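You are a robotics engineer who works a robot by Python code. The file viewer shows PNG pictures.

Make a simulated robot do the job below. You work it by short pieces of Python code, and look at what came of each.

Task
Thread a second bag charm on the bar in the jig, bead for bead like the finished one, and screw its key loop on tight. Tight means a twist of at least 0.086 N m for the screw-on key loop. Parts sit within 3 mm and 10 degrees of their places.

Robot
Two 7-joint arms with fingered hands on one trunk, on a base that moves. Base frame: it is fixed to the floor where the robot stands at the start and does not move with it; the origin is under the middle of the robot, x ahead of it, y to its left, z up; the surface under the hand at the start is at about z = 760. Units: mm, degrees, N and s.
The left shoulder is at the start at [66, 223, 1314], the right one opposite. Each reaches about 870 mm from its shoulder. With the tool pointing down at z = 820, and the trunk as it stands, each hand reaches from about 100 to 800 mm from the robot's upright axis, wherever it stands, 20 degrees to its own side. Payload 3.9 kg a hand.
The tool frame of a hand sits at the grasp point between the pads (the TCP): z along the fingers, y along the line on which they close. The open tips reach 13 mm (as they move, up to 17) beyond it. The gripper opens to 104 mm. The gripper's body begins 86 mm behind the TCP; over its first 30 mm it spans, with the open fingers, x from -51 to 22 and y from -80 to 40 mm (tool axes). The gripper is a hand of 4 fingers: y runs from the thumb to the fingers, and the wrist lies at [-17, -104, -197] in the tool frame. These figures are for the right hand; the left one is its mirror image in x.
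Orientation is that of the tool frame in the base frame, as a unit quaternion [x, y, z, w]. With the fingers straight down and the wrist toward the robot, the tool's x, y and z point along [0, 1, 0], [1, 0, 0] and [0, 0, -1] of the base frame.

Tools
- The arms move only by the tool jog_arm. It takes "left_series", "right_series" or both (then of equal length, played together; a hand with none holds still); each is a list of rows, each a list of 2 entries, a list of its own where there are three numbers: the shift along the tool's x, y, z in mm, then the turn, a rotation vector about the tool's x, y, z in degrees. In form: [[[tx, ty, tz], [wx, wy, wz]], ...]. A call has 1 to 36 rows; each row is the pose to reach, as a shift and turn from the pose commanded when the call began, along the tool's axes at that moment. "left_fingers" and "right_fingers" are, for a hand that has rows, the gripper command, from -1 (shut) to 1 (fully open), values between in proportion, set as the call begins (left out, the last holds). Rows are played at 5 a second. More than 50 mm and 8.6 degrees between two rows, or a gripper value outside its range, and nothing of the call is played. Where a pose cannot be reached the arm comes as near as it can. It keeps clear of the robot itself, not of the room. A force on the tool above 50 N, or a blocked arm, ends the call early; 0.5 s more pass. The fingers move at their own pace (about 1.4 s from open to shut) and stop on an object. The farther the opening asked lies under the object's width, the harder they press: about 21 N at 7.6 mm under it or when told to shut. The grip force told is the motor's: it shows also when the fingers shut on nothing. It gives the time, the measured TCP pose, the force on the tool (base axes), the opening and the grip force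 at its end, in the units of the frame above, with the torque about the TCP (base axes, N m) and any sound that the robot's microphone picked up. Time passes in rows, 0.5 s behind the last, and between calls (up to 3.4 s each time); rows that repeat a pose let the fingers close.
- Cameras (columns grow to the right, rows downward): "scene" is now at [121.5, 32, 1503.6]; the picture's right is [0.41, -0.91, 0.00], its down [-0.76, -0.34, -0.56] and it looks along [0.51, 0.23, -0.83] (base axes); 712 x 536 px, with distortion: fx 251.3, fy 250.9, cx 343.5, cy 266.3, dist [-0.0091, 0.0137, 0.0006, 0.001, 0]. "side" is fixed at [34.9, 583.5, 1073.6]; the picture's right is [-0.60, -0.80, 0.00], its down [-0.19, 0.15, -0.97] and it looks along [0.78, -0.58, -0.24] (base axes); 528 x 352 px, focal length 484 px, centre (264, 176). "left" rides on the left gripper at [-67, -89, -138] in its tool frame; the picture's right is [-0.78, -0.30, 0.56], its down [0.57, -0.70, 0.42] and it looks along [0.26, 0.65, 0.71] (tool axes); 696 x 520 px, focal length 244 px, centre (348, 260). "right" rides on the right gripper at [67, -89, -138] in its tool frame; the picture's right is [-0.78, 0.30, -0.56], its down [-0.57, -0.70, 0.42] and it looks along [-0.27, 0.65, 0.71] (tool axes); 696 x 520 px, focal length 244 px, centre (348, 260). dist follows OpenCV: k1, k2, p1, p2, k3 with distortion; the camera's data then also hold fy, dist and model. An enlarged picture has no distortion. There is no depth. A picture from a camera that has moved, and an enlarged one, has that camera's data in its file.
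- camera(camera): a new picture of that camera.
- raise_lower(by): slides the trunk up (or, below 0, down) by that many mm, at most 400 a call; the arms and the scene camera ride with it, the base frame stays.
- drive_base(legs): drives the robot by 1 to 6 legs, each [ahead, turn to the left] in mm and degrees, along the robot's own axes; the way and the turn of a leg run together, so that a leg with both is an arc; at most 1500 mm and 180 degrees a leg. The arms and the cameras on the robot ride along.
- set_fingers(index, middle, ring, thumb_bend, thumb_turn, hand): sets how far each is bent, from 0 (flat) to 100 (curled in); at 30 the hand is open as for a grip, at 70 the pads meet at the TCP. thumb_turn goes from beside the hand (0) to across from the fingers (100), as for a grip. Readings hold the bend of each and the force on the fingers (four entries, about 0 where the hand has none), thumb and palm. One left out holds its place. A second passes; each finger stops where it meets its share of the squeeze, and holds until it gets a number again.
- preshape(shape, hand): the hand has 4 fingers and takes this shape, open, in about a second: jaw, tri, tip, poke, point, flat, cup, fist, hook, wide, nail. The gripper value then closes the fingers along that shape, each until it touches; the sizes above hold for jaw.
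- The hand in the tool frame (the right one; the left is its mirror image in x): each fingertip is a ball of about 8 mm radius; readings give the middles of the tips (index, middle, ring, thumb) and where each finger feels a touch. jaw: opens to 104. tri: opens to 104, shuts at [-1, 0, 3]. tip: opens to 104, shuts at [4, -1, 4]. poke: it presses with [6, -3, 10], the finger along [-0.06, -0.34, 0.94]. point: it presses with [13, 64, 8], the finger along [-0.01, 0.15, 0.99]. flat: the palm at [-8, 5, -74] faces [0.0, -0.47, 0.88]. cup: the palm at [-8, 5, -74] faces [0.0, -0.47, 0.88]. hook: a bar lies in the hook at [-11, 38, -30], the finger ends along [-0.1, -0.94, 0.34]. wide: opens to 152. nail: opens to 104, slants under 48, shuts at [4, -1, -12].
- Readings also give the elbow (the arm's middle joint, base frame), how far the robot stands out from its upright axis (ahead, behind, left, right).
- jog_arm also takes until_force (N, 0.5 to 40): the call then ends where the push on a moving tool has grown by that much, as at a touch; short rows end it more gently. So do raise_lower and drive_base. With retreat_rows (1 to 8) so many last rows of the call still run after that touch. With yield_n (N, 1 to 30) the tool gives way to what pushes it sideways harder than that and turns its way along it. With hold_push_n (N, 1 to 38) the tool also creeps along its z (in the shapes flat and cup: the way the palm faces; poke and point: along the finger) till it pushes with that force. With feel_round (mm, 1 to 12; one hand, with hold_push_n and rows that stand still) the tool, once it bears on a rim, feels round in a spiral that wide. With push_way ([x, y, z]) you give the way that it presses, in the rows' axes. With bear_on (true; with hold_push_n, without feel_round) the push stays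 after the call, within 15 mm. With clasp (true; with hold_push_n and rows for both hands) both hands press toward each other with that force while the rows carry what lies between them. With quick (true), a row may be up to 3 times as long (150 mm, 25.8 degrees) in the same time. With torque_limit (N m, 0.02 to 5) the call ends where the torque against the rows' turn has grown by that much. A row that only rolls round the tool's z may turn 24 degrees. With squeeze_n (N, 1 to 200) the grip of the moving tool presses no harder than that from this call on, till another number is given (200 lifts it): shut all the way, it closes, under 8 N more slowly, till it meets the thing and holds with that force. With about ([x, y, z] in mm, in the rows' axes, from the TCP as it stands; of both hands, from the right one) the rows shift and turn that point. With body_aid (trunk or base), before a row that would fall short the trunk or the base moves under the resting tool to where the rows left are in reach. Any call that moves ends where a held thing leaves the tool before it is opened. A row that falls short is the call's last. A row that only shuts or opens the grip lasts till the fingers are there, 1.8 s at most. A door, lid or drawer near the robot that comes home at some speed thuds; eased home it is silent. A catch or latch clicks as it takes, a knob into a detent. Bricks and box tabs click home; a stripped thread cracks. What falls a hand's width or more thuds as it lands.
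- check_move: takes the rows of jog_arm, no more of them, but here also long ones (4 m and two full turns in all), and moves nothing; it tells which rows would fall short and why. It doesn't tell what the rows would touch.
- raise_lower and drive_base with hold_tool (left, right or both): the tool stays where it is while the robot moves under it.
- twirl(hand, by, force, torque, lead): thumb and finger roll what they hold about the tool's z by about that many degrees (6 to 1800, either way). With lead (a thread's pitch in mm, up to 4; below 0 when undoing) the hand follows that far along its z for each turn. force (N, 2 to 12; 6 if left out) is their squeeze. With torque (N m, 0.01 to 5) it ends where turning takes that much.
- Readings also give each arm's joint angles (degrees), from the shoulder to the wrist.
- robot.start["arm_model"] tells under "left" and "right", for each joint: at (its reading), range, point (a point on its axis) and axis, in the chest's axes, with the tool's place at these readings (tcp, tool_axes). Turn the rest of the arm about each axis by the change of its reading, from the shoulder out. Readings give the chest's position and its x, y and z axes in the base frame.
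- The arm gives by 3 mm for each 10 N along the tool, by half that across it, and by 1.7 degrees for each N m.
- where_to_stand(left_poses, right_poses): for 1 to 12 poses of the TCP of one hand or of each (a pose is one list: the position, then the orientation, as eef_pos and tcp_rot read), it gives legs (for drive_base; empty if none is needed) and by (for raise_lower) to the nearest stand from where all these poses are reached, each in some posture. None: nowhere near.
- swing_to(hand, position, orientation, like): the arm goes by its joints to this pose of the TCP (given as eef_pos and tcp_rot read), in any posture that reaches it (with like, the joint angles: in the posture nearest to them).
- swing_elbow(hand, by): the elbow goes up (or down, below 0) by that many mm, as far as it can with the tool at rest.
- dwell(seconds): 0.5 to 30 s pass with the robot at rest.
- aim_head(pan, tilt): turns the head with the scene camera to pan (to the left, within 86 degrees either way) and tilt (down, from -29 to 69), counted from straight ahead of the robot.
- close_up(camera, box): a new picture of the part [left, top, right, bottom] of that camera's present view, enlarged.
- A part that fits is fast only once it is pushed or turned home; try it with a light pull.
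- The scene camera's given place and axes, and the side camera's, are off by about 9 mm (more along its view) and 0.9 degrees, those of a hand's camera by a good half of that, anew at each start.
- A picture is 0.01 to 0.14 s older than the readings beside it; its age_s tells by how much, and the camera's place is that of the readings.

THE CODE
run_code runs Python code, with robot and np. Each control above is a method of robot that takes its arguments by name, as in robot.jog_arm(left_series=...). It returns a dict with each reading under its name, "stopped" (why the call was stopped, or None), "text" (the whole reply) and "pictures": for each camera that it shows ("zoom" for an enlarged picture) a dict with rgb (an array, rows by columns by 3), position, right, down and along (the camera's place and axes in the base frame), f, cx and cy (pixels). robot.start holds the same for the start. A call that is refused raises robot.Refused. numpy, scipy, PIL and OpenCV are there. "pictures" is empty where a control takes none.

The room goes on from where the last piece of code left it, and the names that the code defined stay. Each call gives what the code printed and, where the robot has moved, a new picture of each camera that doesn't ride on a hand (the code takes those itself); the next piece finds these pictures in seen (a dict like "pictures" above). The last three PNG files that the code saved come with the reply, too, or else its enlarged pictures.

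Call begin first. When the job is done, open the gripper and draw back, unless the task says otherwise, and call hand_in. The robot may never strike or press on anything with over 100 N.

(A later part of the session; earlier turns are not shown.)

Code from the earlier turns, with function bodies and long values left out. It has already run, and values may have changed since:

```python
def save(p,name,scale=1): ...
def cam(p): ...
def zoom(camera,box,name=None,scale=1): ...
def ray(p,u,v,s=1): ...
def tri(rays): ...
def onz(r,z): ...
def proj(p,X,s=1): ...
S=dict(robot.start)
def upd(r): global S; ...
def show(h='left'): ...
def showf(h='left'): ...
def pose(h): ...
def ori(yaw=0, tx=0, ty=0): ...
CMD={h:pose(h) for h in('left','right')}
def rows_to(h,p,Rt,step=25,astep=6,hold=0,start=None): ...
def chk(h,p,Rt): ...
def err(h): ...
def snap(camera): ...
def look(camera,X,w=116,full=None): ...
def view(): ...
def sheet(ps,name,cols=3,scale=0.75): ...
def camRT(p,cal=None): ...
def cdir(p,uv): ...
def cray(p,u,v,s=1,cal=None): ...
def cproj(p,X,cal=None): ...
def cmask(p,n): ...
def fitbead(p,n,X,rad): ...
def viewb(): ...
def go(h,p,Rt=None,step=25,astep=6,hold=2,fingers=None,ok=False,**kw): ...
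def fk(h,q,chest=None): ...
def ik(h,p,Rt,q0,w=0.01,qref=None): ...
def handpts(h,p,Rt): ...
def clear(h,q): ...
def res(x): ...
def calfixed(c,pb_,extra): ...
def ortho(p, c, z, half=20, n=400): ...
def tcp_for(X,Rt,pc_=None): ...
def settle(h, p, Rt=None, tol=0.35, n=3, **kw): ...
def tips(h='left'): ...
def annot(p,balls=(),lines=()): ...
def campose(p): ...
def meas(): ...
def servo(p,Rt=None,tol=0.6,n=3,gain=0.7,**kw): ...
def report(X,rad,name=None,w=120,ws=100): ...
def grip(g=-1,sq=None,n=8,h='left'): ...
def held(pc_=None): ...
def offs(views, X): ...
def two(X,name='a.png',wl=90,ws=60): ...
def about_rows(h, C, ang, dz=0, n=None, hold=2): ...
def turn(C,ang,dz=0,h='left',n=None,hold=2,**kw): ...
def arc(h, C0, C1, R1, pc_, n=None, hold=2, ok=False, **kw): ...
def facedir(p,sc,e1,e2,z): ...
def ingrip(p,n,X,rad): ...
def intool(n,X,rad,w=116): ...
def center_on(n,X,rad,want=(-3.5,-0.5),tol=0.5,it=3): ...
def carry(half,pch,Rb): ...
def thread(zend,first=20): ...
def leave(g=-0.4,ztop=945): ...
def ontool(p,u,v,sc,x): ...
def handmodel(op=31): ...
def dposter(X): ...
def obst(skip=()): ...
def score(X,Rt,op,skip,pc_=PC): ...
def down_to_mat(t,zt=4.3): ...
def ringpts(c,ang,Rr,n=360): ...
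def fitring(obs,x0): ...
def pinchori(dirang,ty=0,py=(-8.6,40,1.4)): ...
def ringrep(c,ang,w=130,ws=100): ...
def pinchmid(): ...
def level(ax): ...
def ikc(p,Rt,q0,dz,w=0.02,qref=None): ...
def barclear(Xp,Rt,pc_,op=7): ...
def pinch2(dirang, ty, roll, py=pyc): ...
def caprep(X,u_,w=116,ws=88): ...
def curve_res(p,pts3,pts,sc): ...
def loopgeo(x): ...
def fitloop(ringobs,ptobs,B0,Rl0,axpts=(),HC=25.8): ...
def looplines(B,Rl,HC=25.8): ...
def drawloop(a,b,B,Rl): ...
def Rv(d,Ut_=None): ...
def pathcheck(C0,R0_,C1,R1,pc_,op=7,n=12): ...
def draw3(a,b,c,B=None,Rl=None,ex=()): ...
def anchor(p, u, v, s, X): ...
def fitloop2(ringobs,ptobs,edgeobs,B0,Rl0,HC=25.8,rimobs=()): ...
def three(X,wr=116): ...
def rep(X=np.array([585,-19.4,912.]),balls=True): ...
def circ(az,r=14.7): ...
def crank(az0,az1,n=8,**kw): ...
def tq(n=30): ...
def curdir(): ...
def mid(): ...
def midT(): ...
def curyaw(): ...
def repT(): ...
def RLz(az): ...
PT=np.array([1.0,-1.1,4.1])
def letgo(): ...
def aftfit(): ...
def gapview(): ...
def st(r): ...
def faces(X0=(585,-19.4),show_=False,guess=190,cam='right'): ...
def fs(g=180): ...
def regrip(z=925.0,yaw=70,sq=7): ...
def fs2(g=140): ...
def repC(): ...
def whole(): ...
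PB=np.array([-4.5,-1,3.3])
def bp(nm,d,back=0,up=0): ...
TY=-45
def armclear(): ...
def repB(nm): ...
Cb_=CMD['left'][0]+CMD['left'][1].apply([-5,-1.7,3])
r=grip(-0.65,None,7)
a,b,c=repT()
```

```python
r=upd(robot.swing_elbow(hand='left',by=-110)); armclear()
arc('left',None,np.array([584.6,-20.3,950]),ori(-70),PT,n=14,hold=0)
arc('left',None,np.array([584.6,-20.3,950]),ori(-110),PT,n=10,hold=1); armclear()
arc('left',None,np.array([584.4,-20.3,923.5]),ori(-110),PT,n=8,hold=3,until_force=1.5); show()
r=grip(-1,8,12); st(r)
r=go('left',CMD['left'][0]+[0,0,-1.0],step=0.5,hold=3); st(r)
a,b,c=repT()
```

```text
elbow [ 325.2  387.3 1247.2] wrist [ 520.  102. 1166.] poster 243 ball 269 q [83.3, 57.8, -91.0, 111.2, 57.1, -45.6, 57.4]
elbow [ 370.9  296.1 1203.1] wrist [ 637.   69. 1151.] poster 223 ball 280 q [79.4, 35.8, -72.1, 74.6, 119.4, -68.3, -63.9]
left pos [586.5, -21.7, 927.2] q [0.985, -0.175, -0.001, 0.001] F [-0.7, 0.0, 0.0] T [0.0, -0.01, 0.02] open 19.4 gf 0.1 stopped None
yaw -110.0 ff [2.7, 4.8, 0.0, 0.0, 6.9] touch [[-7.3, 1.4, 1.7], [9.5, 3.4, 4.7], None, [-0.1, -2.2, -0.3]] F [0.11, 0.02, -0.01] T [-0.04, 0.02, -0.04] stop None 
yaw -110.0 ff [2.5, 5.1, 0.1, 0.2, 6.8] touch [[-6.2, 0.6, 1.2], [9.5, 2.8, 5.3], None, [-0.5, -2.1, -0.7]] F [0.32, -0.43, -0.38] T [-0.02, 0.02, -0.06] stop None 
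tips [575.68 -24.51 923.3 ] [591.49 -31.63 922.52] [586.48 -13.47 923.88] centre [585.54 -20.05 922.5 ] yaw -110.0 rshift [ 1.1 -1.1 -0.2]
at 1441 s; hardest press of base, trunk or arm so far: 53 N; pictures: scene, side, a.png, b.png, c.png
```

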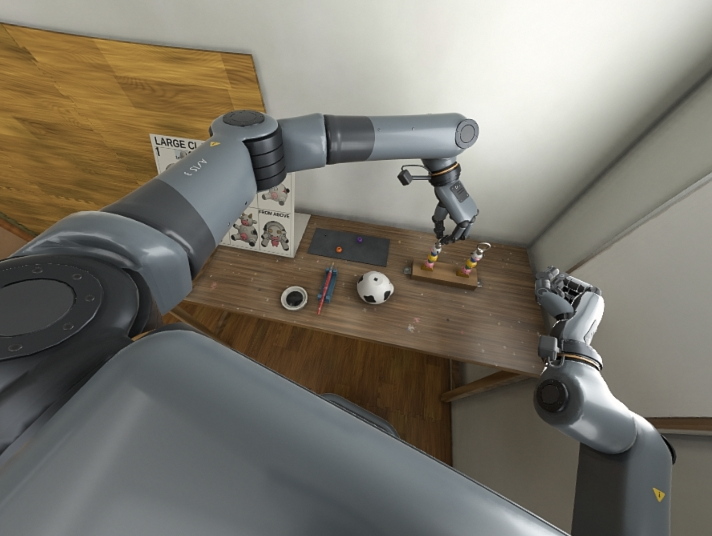

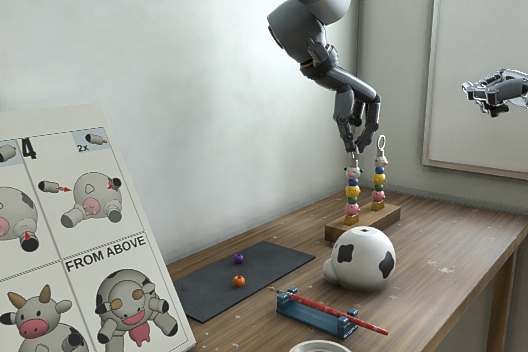

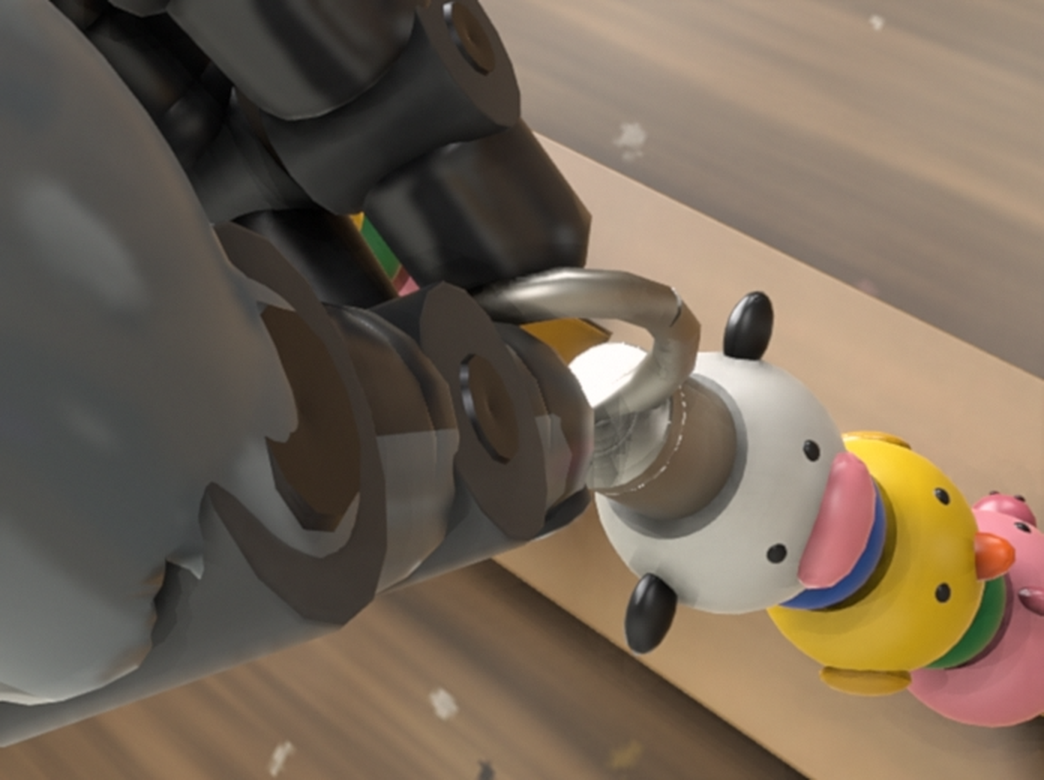

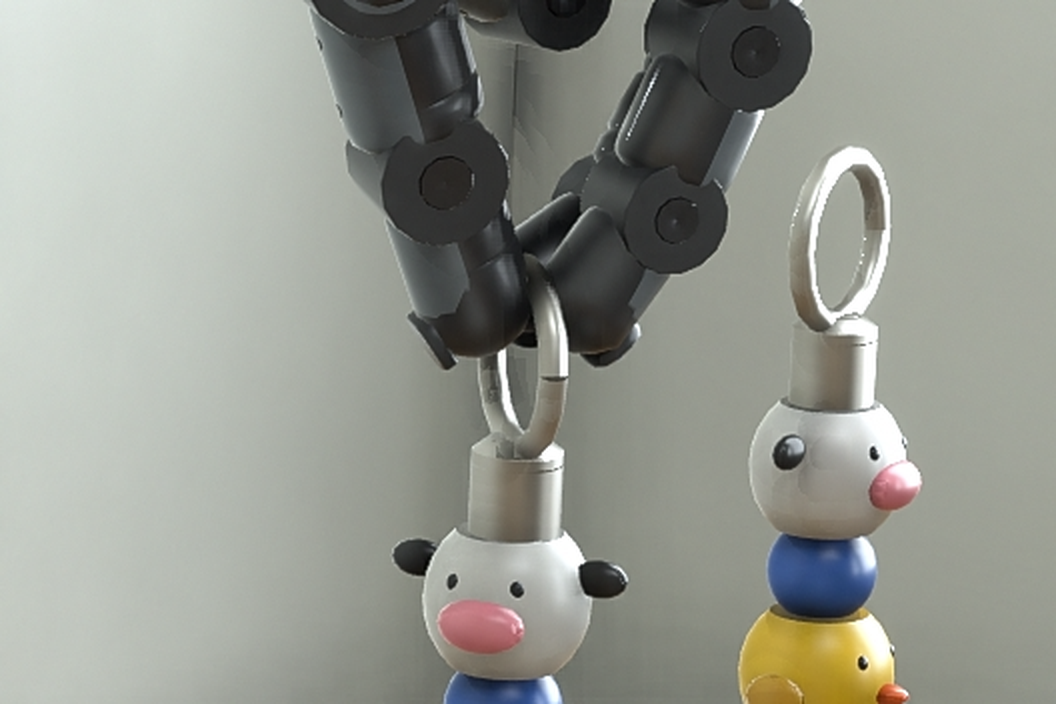

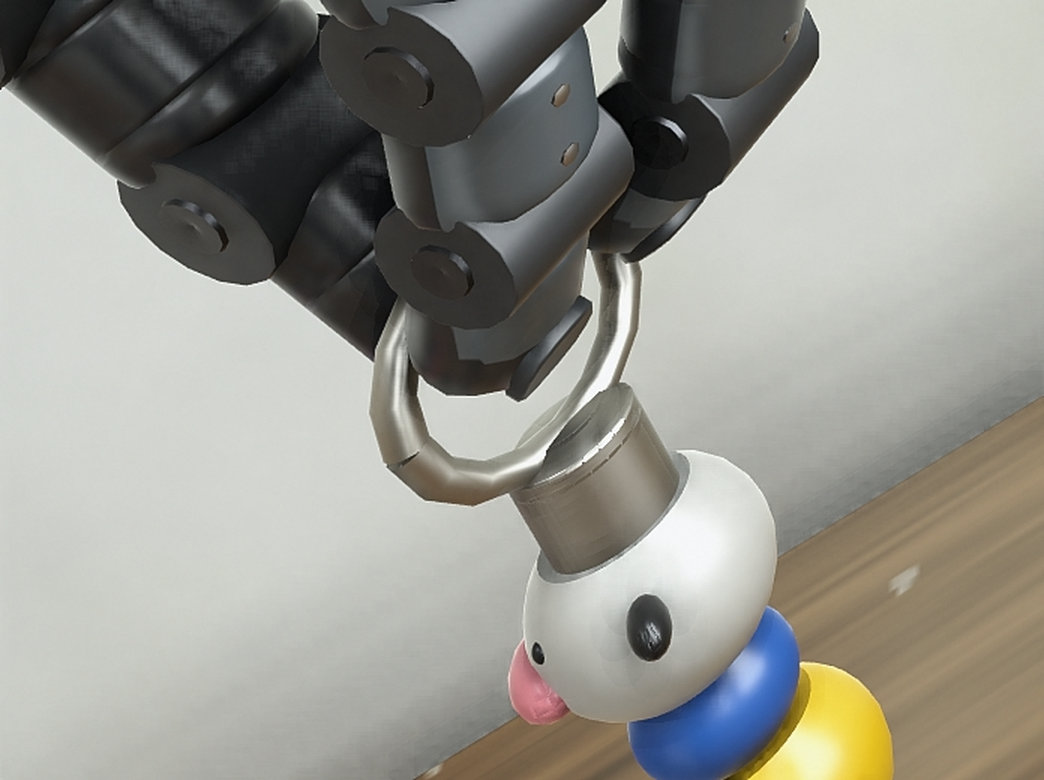

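```python
Cc=midT()
for i in range(6):
    r=turn(Cc,+30,0.067,n=10,hold=1,torque_limit=0.12); st(r)
    print(fs(200),fs2())
    if r['stopped']: break
a,b,c=repT()
```

```text
yaw -80.0 ff [2.2, 5.3, 0.0, 0.0, 6.7] touch [[-6.5, -0.4, 1.1], [9.2, 3.0, 5.2], None, [-1.4, -1.7, -0.4]] F None T [-0.07, -0.01, 0.0] stop None 
{'cow': None, 'chick': None, 'pig': 211.1} {'cow': np.float64(121.0), 'chick': np.float64(137.0), 'pig': None}
yaw -50.0 ff [2.2, 5.6, 0.0, 0.1, 7.6] touch [[-6.8, 0.7, 0.5], [9.4, 2.8, 4.7], None, [-0.8, -2.8, 0.3]] F None T [-0.01, -0.07, 0.02] stop None 
{'cow': None, 'chick': None, 'pig': 210.4} {'cow': np.float64(125.0), 'chick': np.float64(140.0), 'pig': None}
yaw -20.0 ff [2.0, 5.7, 0.1, 0.1, 7.1] touch [[-6.9, 0.9, 0.8], [9.1, 3.4, 5.0], None, [0.8, -1.4, 0.9]] F None T [-0.01, -0.06, -0.06] stop None 
{'cow': None, 'chick': None, 'pig': 210.3} {'cow': np.float64(123.0), 'chick': np.float64(139.0), 'pig': None}
yaw 10.0 ff [1.2, 4.0, 0.0, 0.1, 5.4] touch [[-7.5, 0.8, 1.9], [9.1, 3.5, 4.6], None, [-0.7, -1.9, 1.6]] F None T [0.01, 0.0, -0.02] stop None 
{'cow': None, 'chick': None, 'pig': 210.3} {'cow': np.float64(123.0), 'chick': np.float64(140.0), 'pig': None}
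yaw 40.0 ff [0.9, 4.6, 0.0, 0.1, 5.3] touch [[-7.9, 0.5, 1.5], [8.7, 2.7, 4.8], None, [0.6, -2.3, 0.4]] F None T [0.06, 0.02, 0.01] stop None 
{'cow': None, 'chick': None, 'pig': 209.8} {'cow': np.float64(118.0), 'chick': np.float64(136.0), 'pig': None}
yaw 70.0 ff [1.6, 3.4, 0.0, 0.0, 4.5] touch [[-6.9, -0.2, 1.3], [9.4, 1.4, 4.6], None, [0.1, -2.5, -0.2]] F None T [0.01, 0.06, -0.03] stop None 
{'cow': None, 'chick': None, 'pig': 210.1} {'cow': np.float64(110.0), 'chick': np.float64(131.0), 'pig': None}
tips [598.44 -16.95 923.89] [581.53  -9.33 924.5 ] [586.28 -27.33 924.87] centre [588.19 -20.57 923.9 ] yaw 70.0 rshift [ 1.  -1.2 -0.3]
at 1455 s; hardest press of base, trunk or arm so far: 53 N; pictures: scene, side, a.png, b.png, c.png
```

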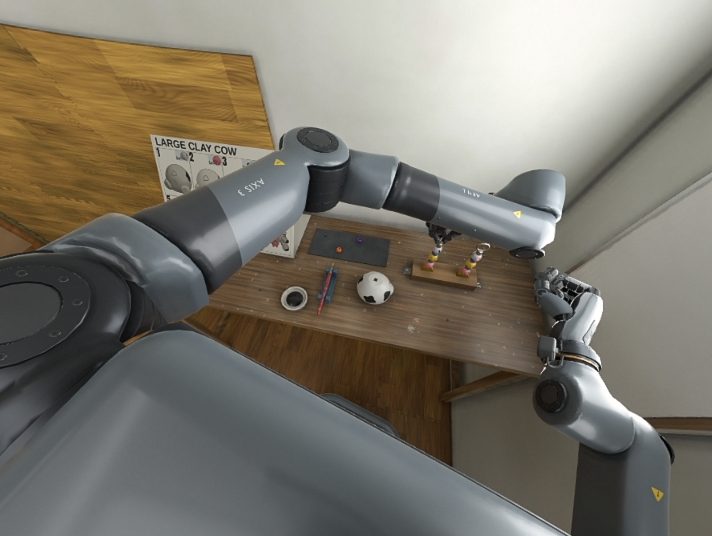

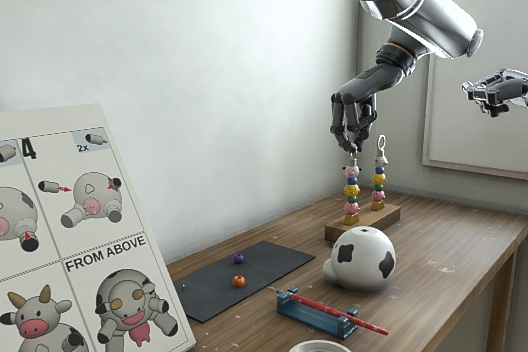

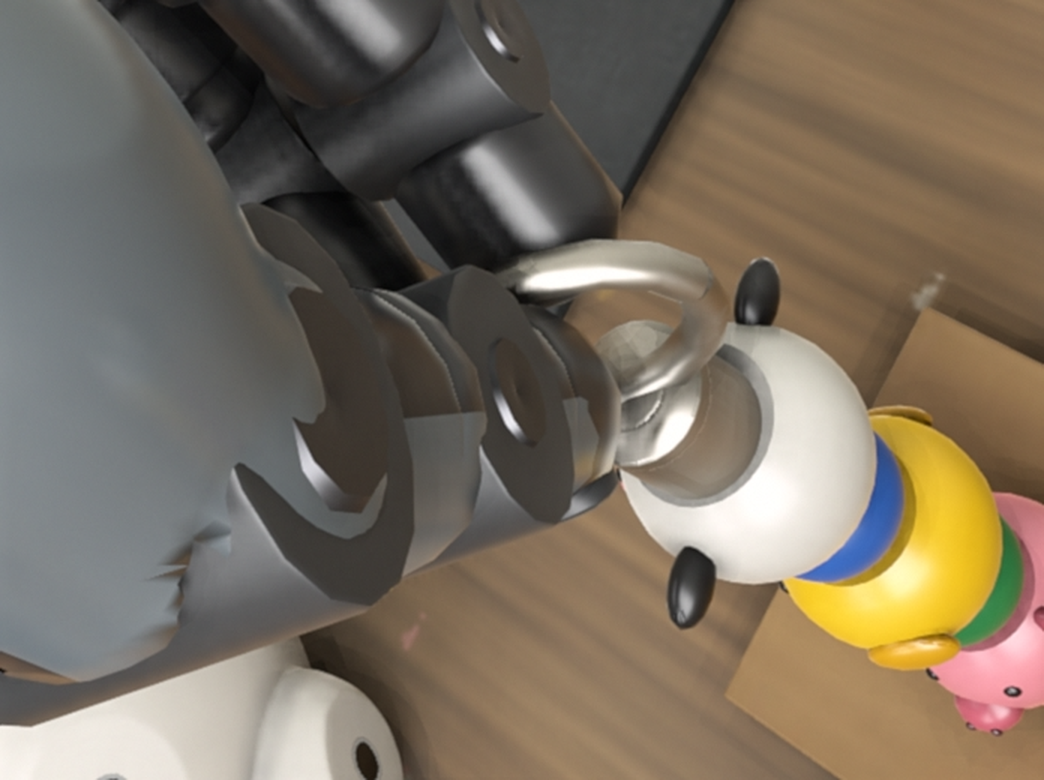

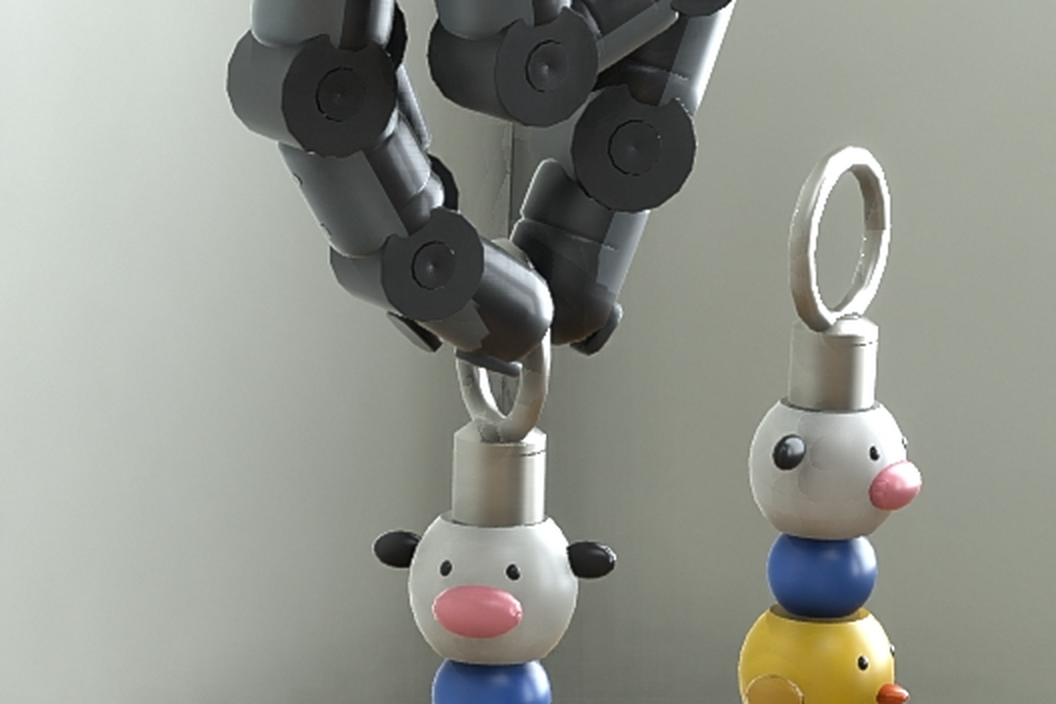

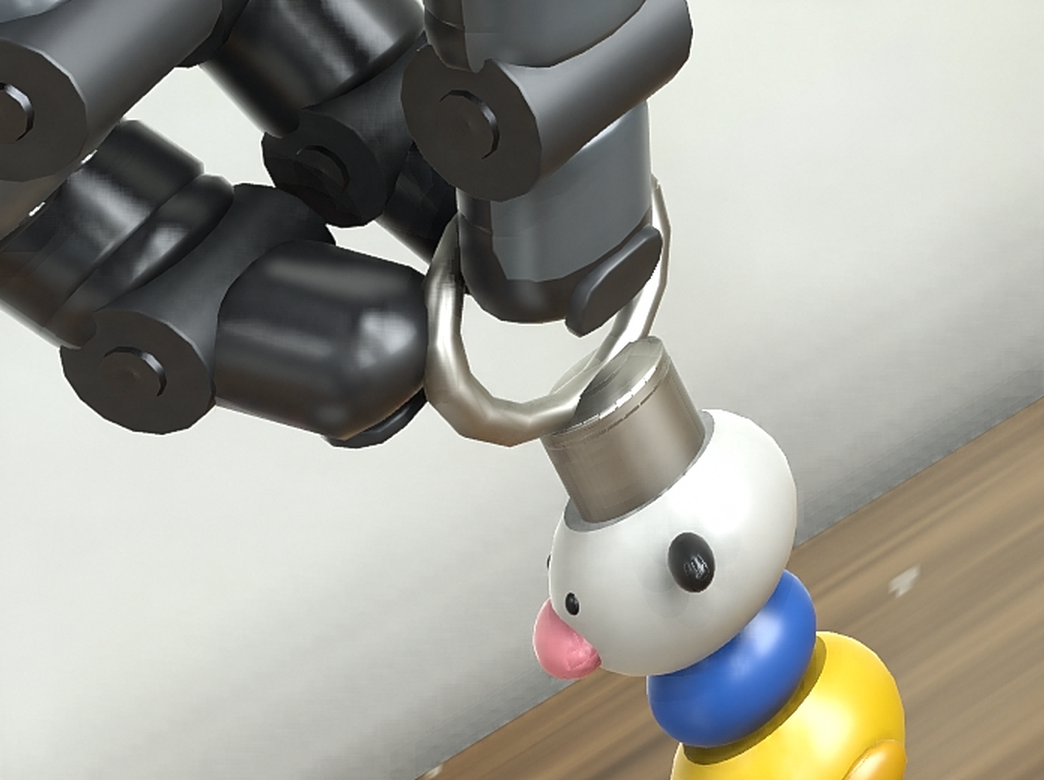

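```python
r=go('left',CMD['left'][0]+[-1.5,0.5,-1.5],step=0.7,hold=2); st(r)
letgo(); print(fs(200),fs2()); gapview()
def to_side():
    arc('left',None,np.array([584.5,-20.0,965]),ori(10),PT,n=14,hold=0)
    r=upd(robot.preshape(shape='tip',hand='left')); r=grip(-0.25,None,6)
    arc('left',None,bp('cow',0,60,85),ori(0),PB,n=8,hold=0)
    arc('left',None,bp('cow',0,60,30),pinchori(0,TY),PB,n=16,hold=1,until_force=3); armclear()
to_side()
arc('left',None,bp('chick',0,45,0),pinchori(0,TY),PB,n=12,hold=0,until_force=3); armclear()
```

```text
yaw 70.0 ff [1.5, 3.4, 0.0, 0.0, 4.4] touch [[-8.3, 1.2, 0.8], [8.5, 1.6, 5.0], None, [-0.2, -1.6, -0.2]] F [-0.25, 0.78, 0.14] T [0.03, 0.01, 0.0] stop None 
left tri open 16.0 bend [63.0, 63.0, 95.0, 64.0, 100.0] tips [[-7.7, 17.2, 3.3], [11.5, 16.0, 4.3], [30.4, -7.5, -54.0], [0.3, -16.9, 2.8]] ff [0.0, 0.0, 0.1, 0.0, 0.0, 0.0]
{'cow': None, 'chick': None, 'pig': 212.2} {'cow': np.float64(120.0), 'chick': np.float64(138.0), 'pig': None}
elbow [ 269.5  439.5 1158.5] wrist [ 474.  177. 1051.] poster 183 ball 161 q [55.7, 64.1, -83.6, 112.3, 19.8, -27.8, 128.6]
elbow [ 270.5  415.5 1106.7] wrist [474. 160. 987.] poster 169 ball 95 q [48.3, 55.5, -82.4, 102.6, 10.2, -25.8, 131.2]
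at 1476 s; hardest press of base, trunk or arm so far: 53 N; pictures: scene, side, a.png, b.png
```

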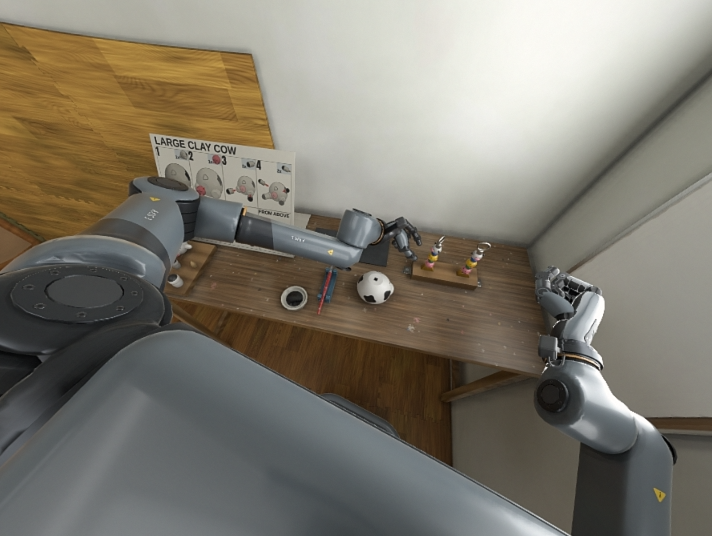

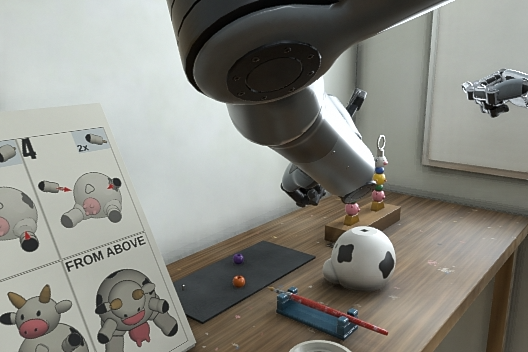

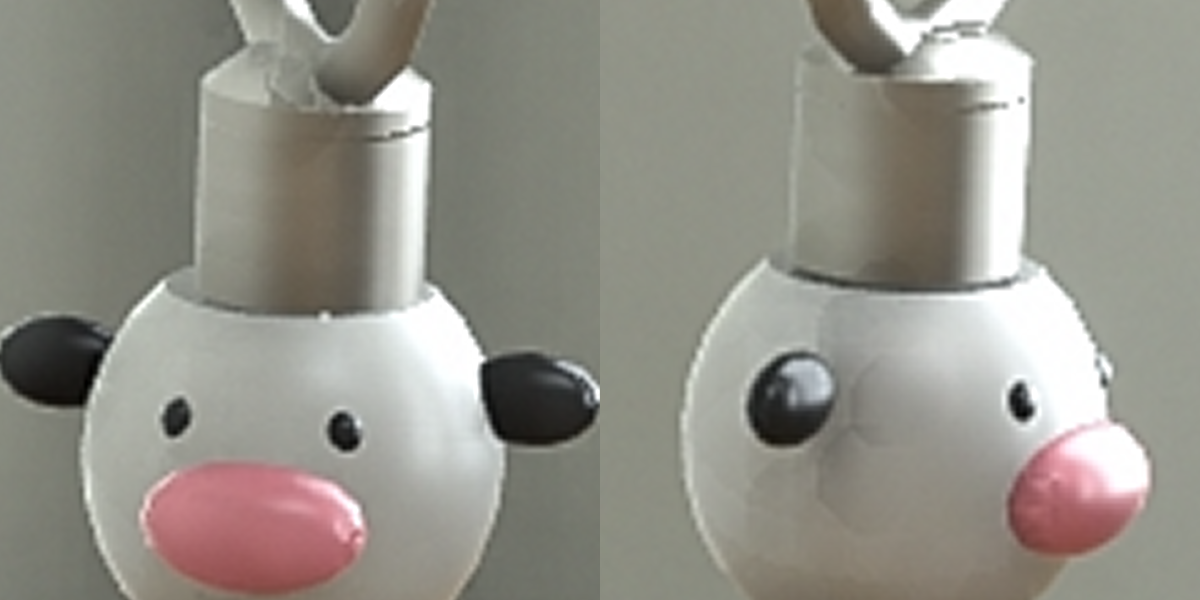

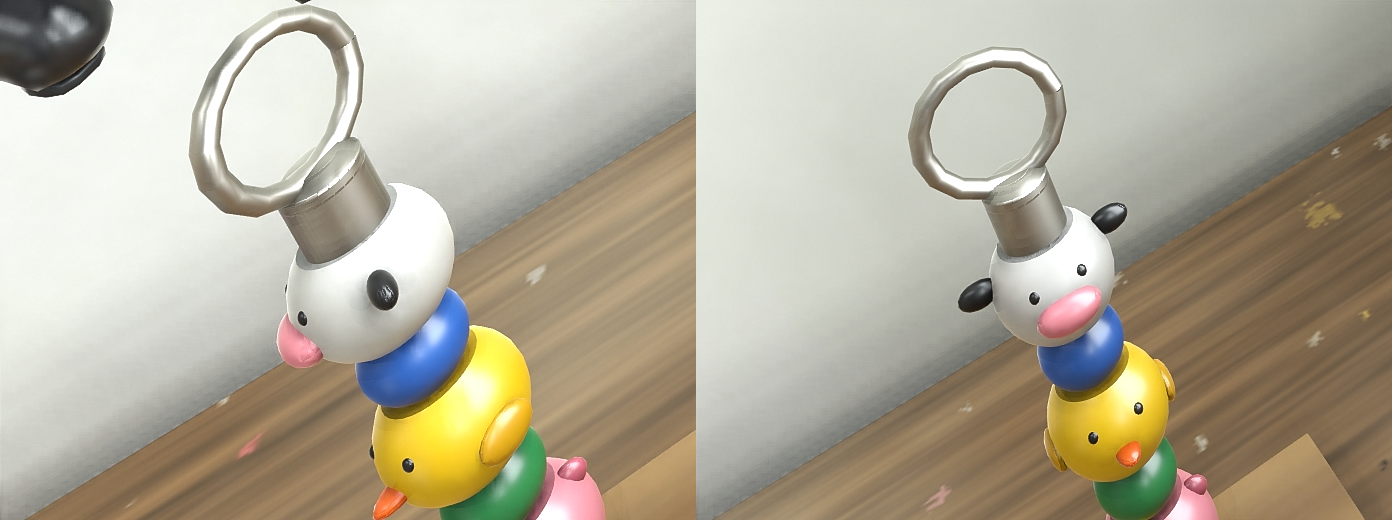

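```python
arc('left',None,bp('pig',0,25,8)+[-1.3,0,0],pinchori(0,TY),PB,n=10,hold=0,until_force=2)
arc('left',None,np.array([583.6,-18.6,813.0]),pinchori(0,TY),PB,n=8,hold=3,until_force=2); armclear()
r=grip(-0.7,4,10); st(r); print(S['left_opening'],S['left_gripper_force'])
a,b,c=repB('pig')
Cb_=CMD['left'][0]+CMD['left'][1].apply([-5,-1.7,3])
r=turn(Cb_,-8,0,n=5,hold=2,until_force=3); st(r); print(fs(200))
a,b,c=repB('pig')
```

```text
elbow [ 276.   382.4 1071.8] wrist [473. 118. 954.] poster 181 ball 54 q [45.3, 45.4, -80.9, 95.4, 6.5, -28.1, 130.9]
yaw 10.0 ff [2.8, 0.1, 0.0, 0.1, 3.1] touch [[-7.0, 10.0, 4.9], None, None, [-1.2, -11.5, 2.0]] F [-0.06, -0.03, 0.25] T [0.02, 0.0, 0.04] stop None 
19.4 4.1
tips [602.23 -20.24 814.89] [566.55 -19.52 814.06] mid [584.39 -19.88 814.48] dir -1.2
yaw 2.0 ff [3.2, 0.1, 0.0, 0.0, 3.3] touch [[-7.8, 10.5, 4.0], None, None, [-0.7, -11.8, 2.4]] F [-0.16, -0.47, 0.98] T [0.0, -0.01, 0.07] stop None 
{'cow': None, 'chick': None, 'pig': None}
tips [601.25 -21.74 815.37] [566.03 -16.   814.44] mid [583.64 -18.87 814.91] dir -9.3
at 1485 s; hardest press of base, trunk or arm so far: 53 N; pictures: scene, side, a.png, b.png, c.png
```

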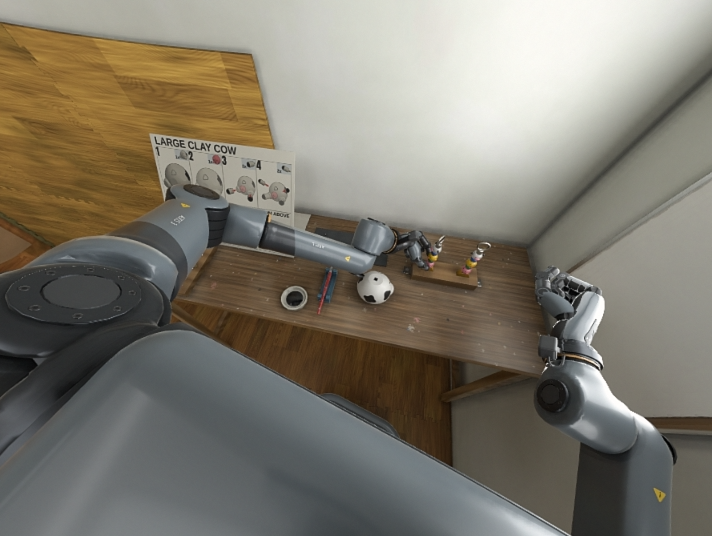

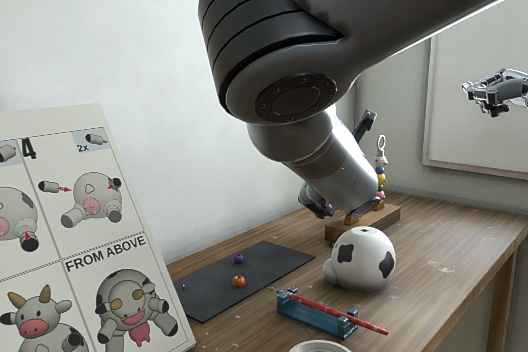

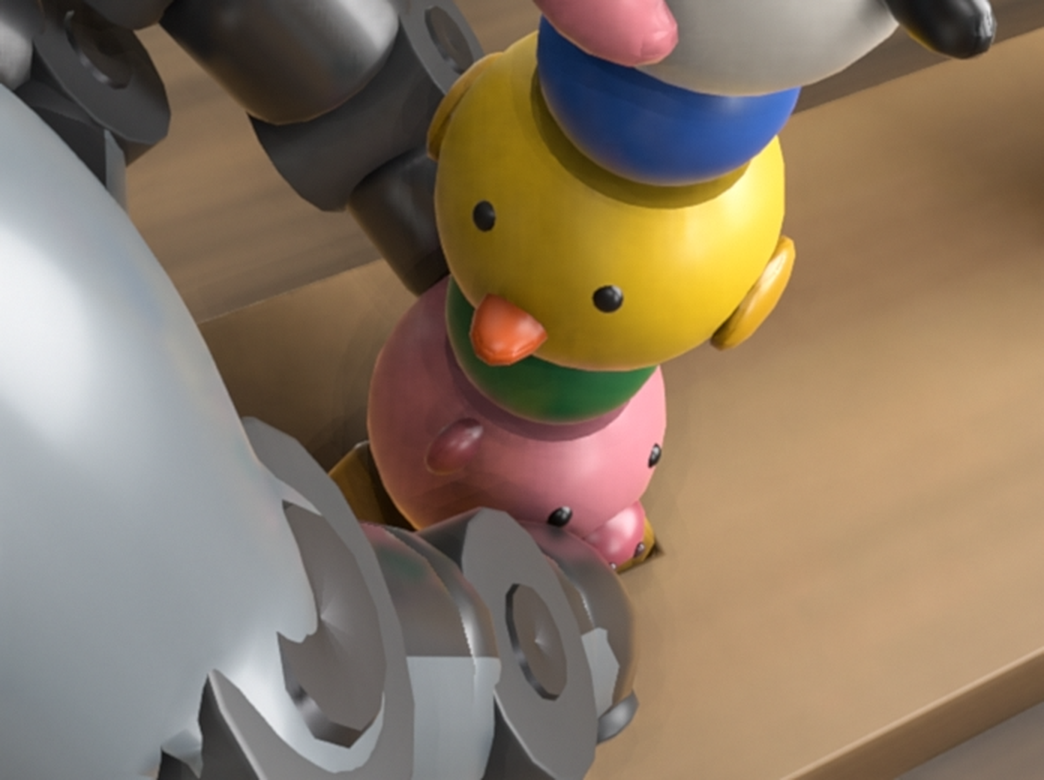

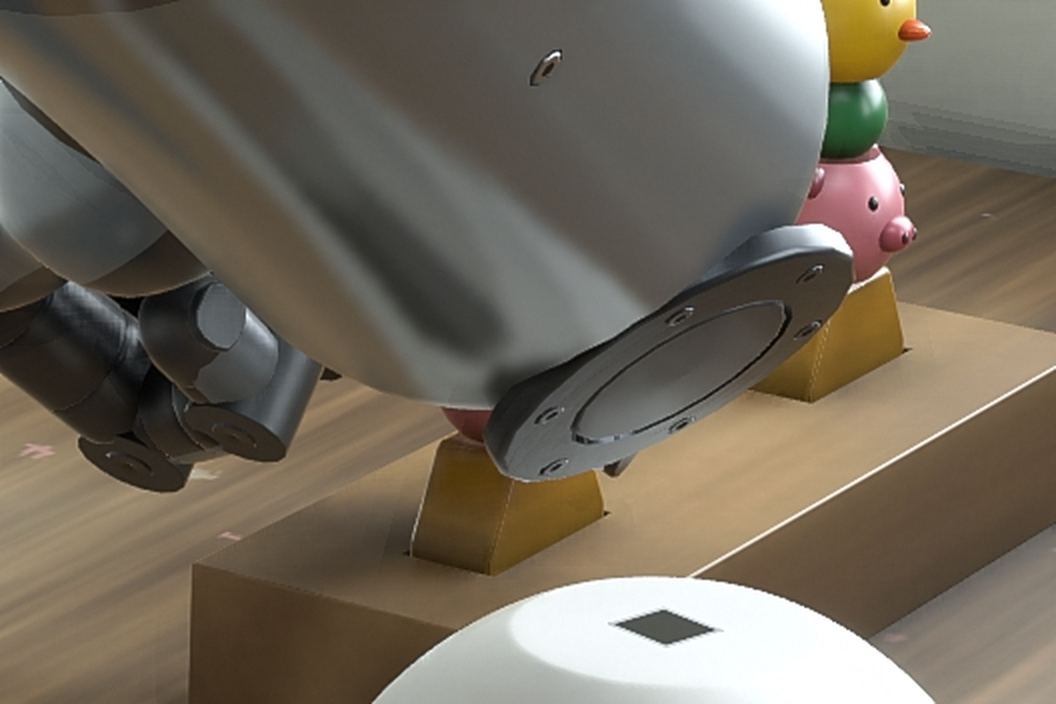

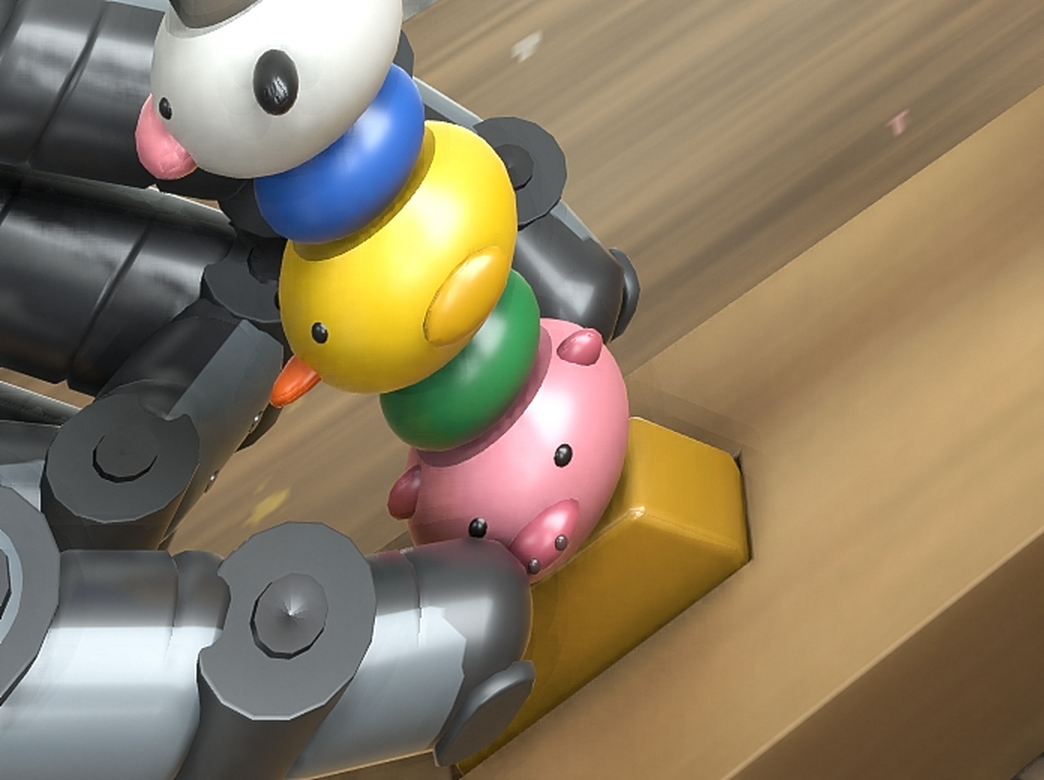

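```python
r=turn(Cb_,-9,0,n=5,hold=2,until_force=3); st(r); tq(8)
r=grip(-0.25,None,7); st(r)
arc('left',None,bp('chick',-17,35,-5),pinchori(-17,TY),PB,n=10,hold=1,until_force=2)
print(fs(195))
a,b,c=repB('chick')
```

```text
yaw -7.0 ff [3.2, 0.1, 0.0, 0.0, 3.4] touch [[-7.5, 9.7, 3.8], None, None, [-2.1, -12.3, 1.9]] F [-0.2, -0.37, 0.59] T [0.01, -0.02, 0.01] stop None 
torque [-0.0062, -0.01, 0.0075] +- [0.0095, 0.0043, 0.0029] force [ 0.27 -0.31  0.55] ff [3.55 0.02 0.02 0.04 3.41 0.02] clock 1491.1
yaw -7.0 ff [0.0, 0.0, 0.0, 0.1, 0.1] touch None F [0.0, -0.03, 0.02] T [0.04, -0.04, 0.03] stop None 
{'cow': None, 'chick': None, 'pig': 194.3}
tips [624.76   6.07 841.8 ] [570.18  19.57 843.76] mid [597.47  12.82 842.78] dir -13.9
at 1496 s; hardest press of base, trunk or arm so far: 53 N; pictures: scene, side, a.png, b.png, c.png
```

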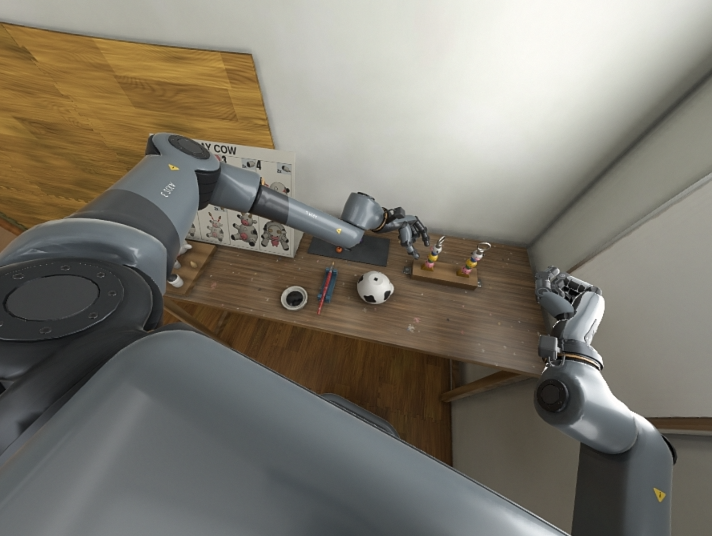

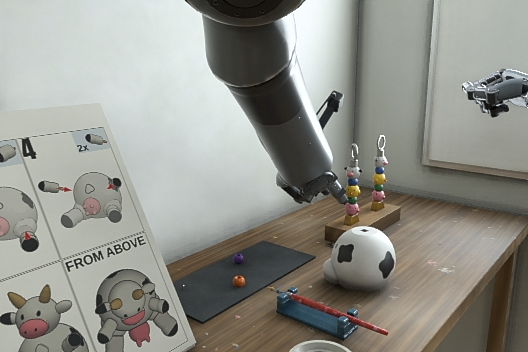

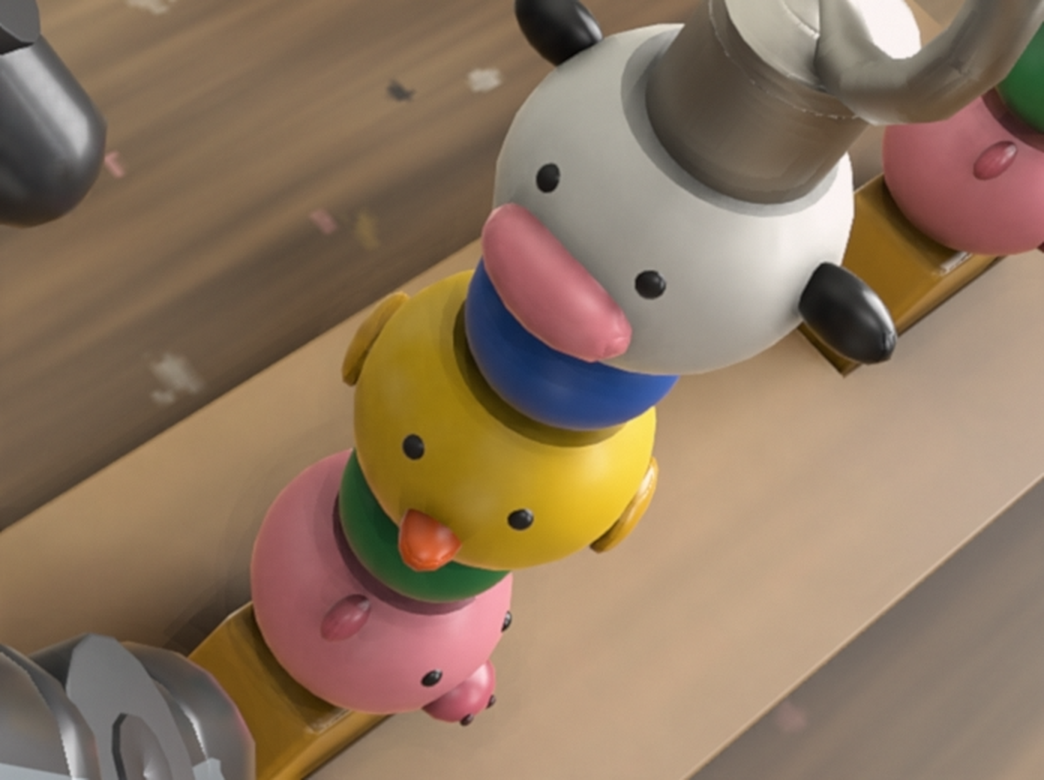

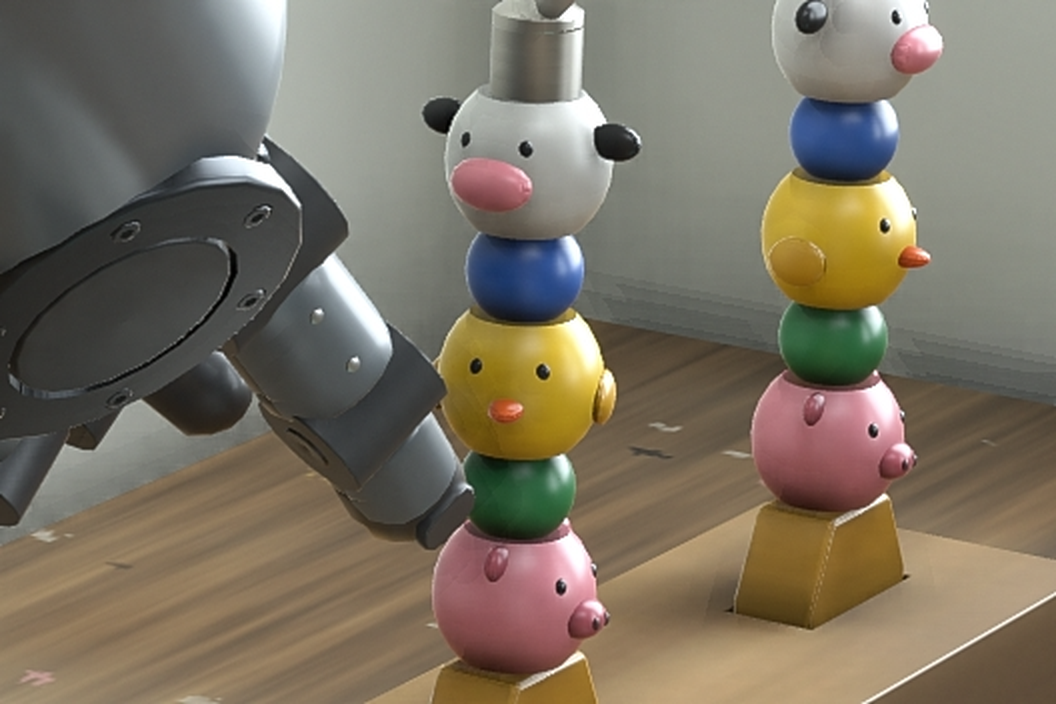

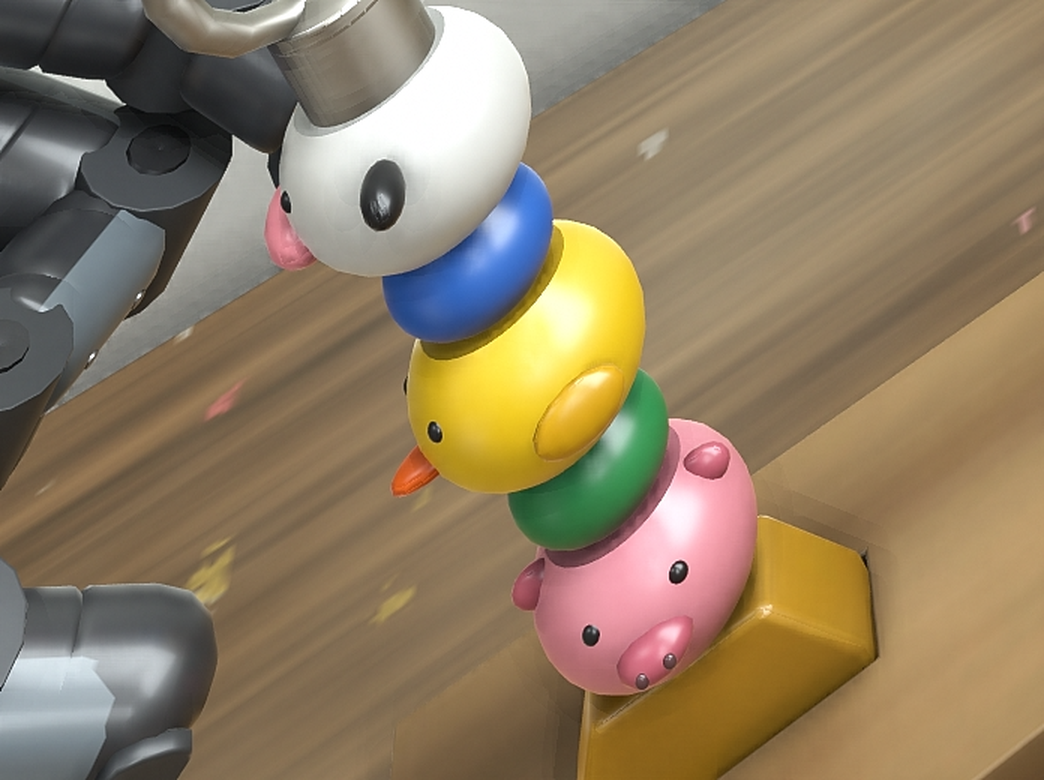

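```python
arc('left',None,np.array([583.8,-18.6,846.6]),pinchori(-20,TY),PB,n=10,hold=3,until_force=2); armclear()
a,b,c=repB('chick')
r=grip(-0.7,4,10); st(r); print(S['left_opening'],S['left_gripper_force'])
Cb_=CMD['left'][0]+CMD['left'][1].apply([-4.5,-1.2,3.2])
r=turn(Cb_,+20,0,n=8,hold=2,until_force=3); st(r); print(fs(195))
a,b,c=repB('chick')
```

```text
elbow [ 325.   375.6 1157.5] wrist [526. 149. 986.] poster 160 ball 103 q [67.2, 49.9, -100.9, 92.5, 26.0, -4.7, 119.2]
tips [612.59 -27.13 847.32] [558.72 -11.01 849.28] mid [585.65 -19.07 848.3 ] dir -16.7
yaw -10.0 ff [3.0, 0.0, 0.2, 0.0, 2.9] touch [[-6.1, 10.7, 3.3], None, None, [-2.8, -13.1, 4.2]] F [-0.11, -0.17, 0.33] T [-0.02, -0.01, -0.01] stop None 
19.1 3.9
yaw 10.0 ff [3.3, 0.0, 0.0, 0.0, 3.3] touch [[-6.5, 11.5, 3.3], None, None, [-3.5, -13.8, 3.7]] F [-0.18, 0.15, 0.05] T [0.01, 0.0, -0.03] stop None 
{'cow': None, 'chick': None, 'pig': 197.7}
tips [602.   -19.75 848.06] [565.82 -18.64 847.7 ] mid [583.91 -19.2  847.88] dir -1.8
at 1504 s; hardest press of base, trunk or arm so far: 53 N; pictures: scene, side, a.png, b.png, c.png
```

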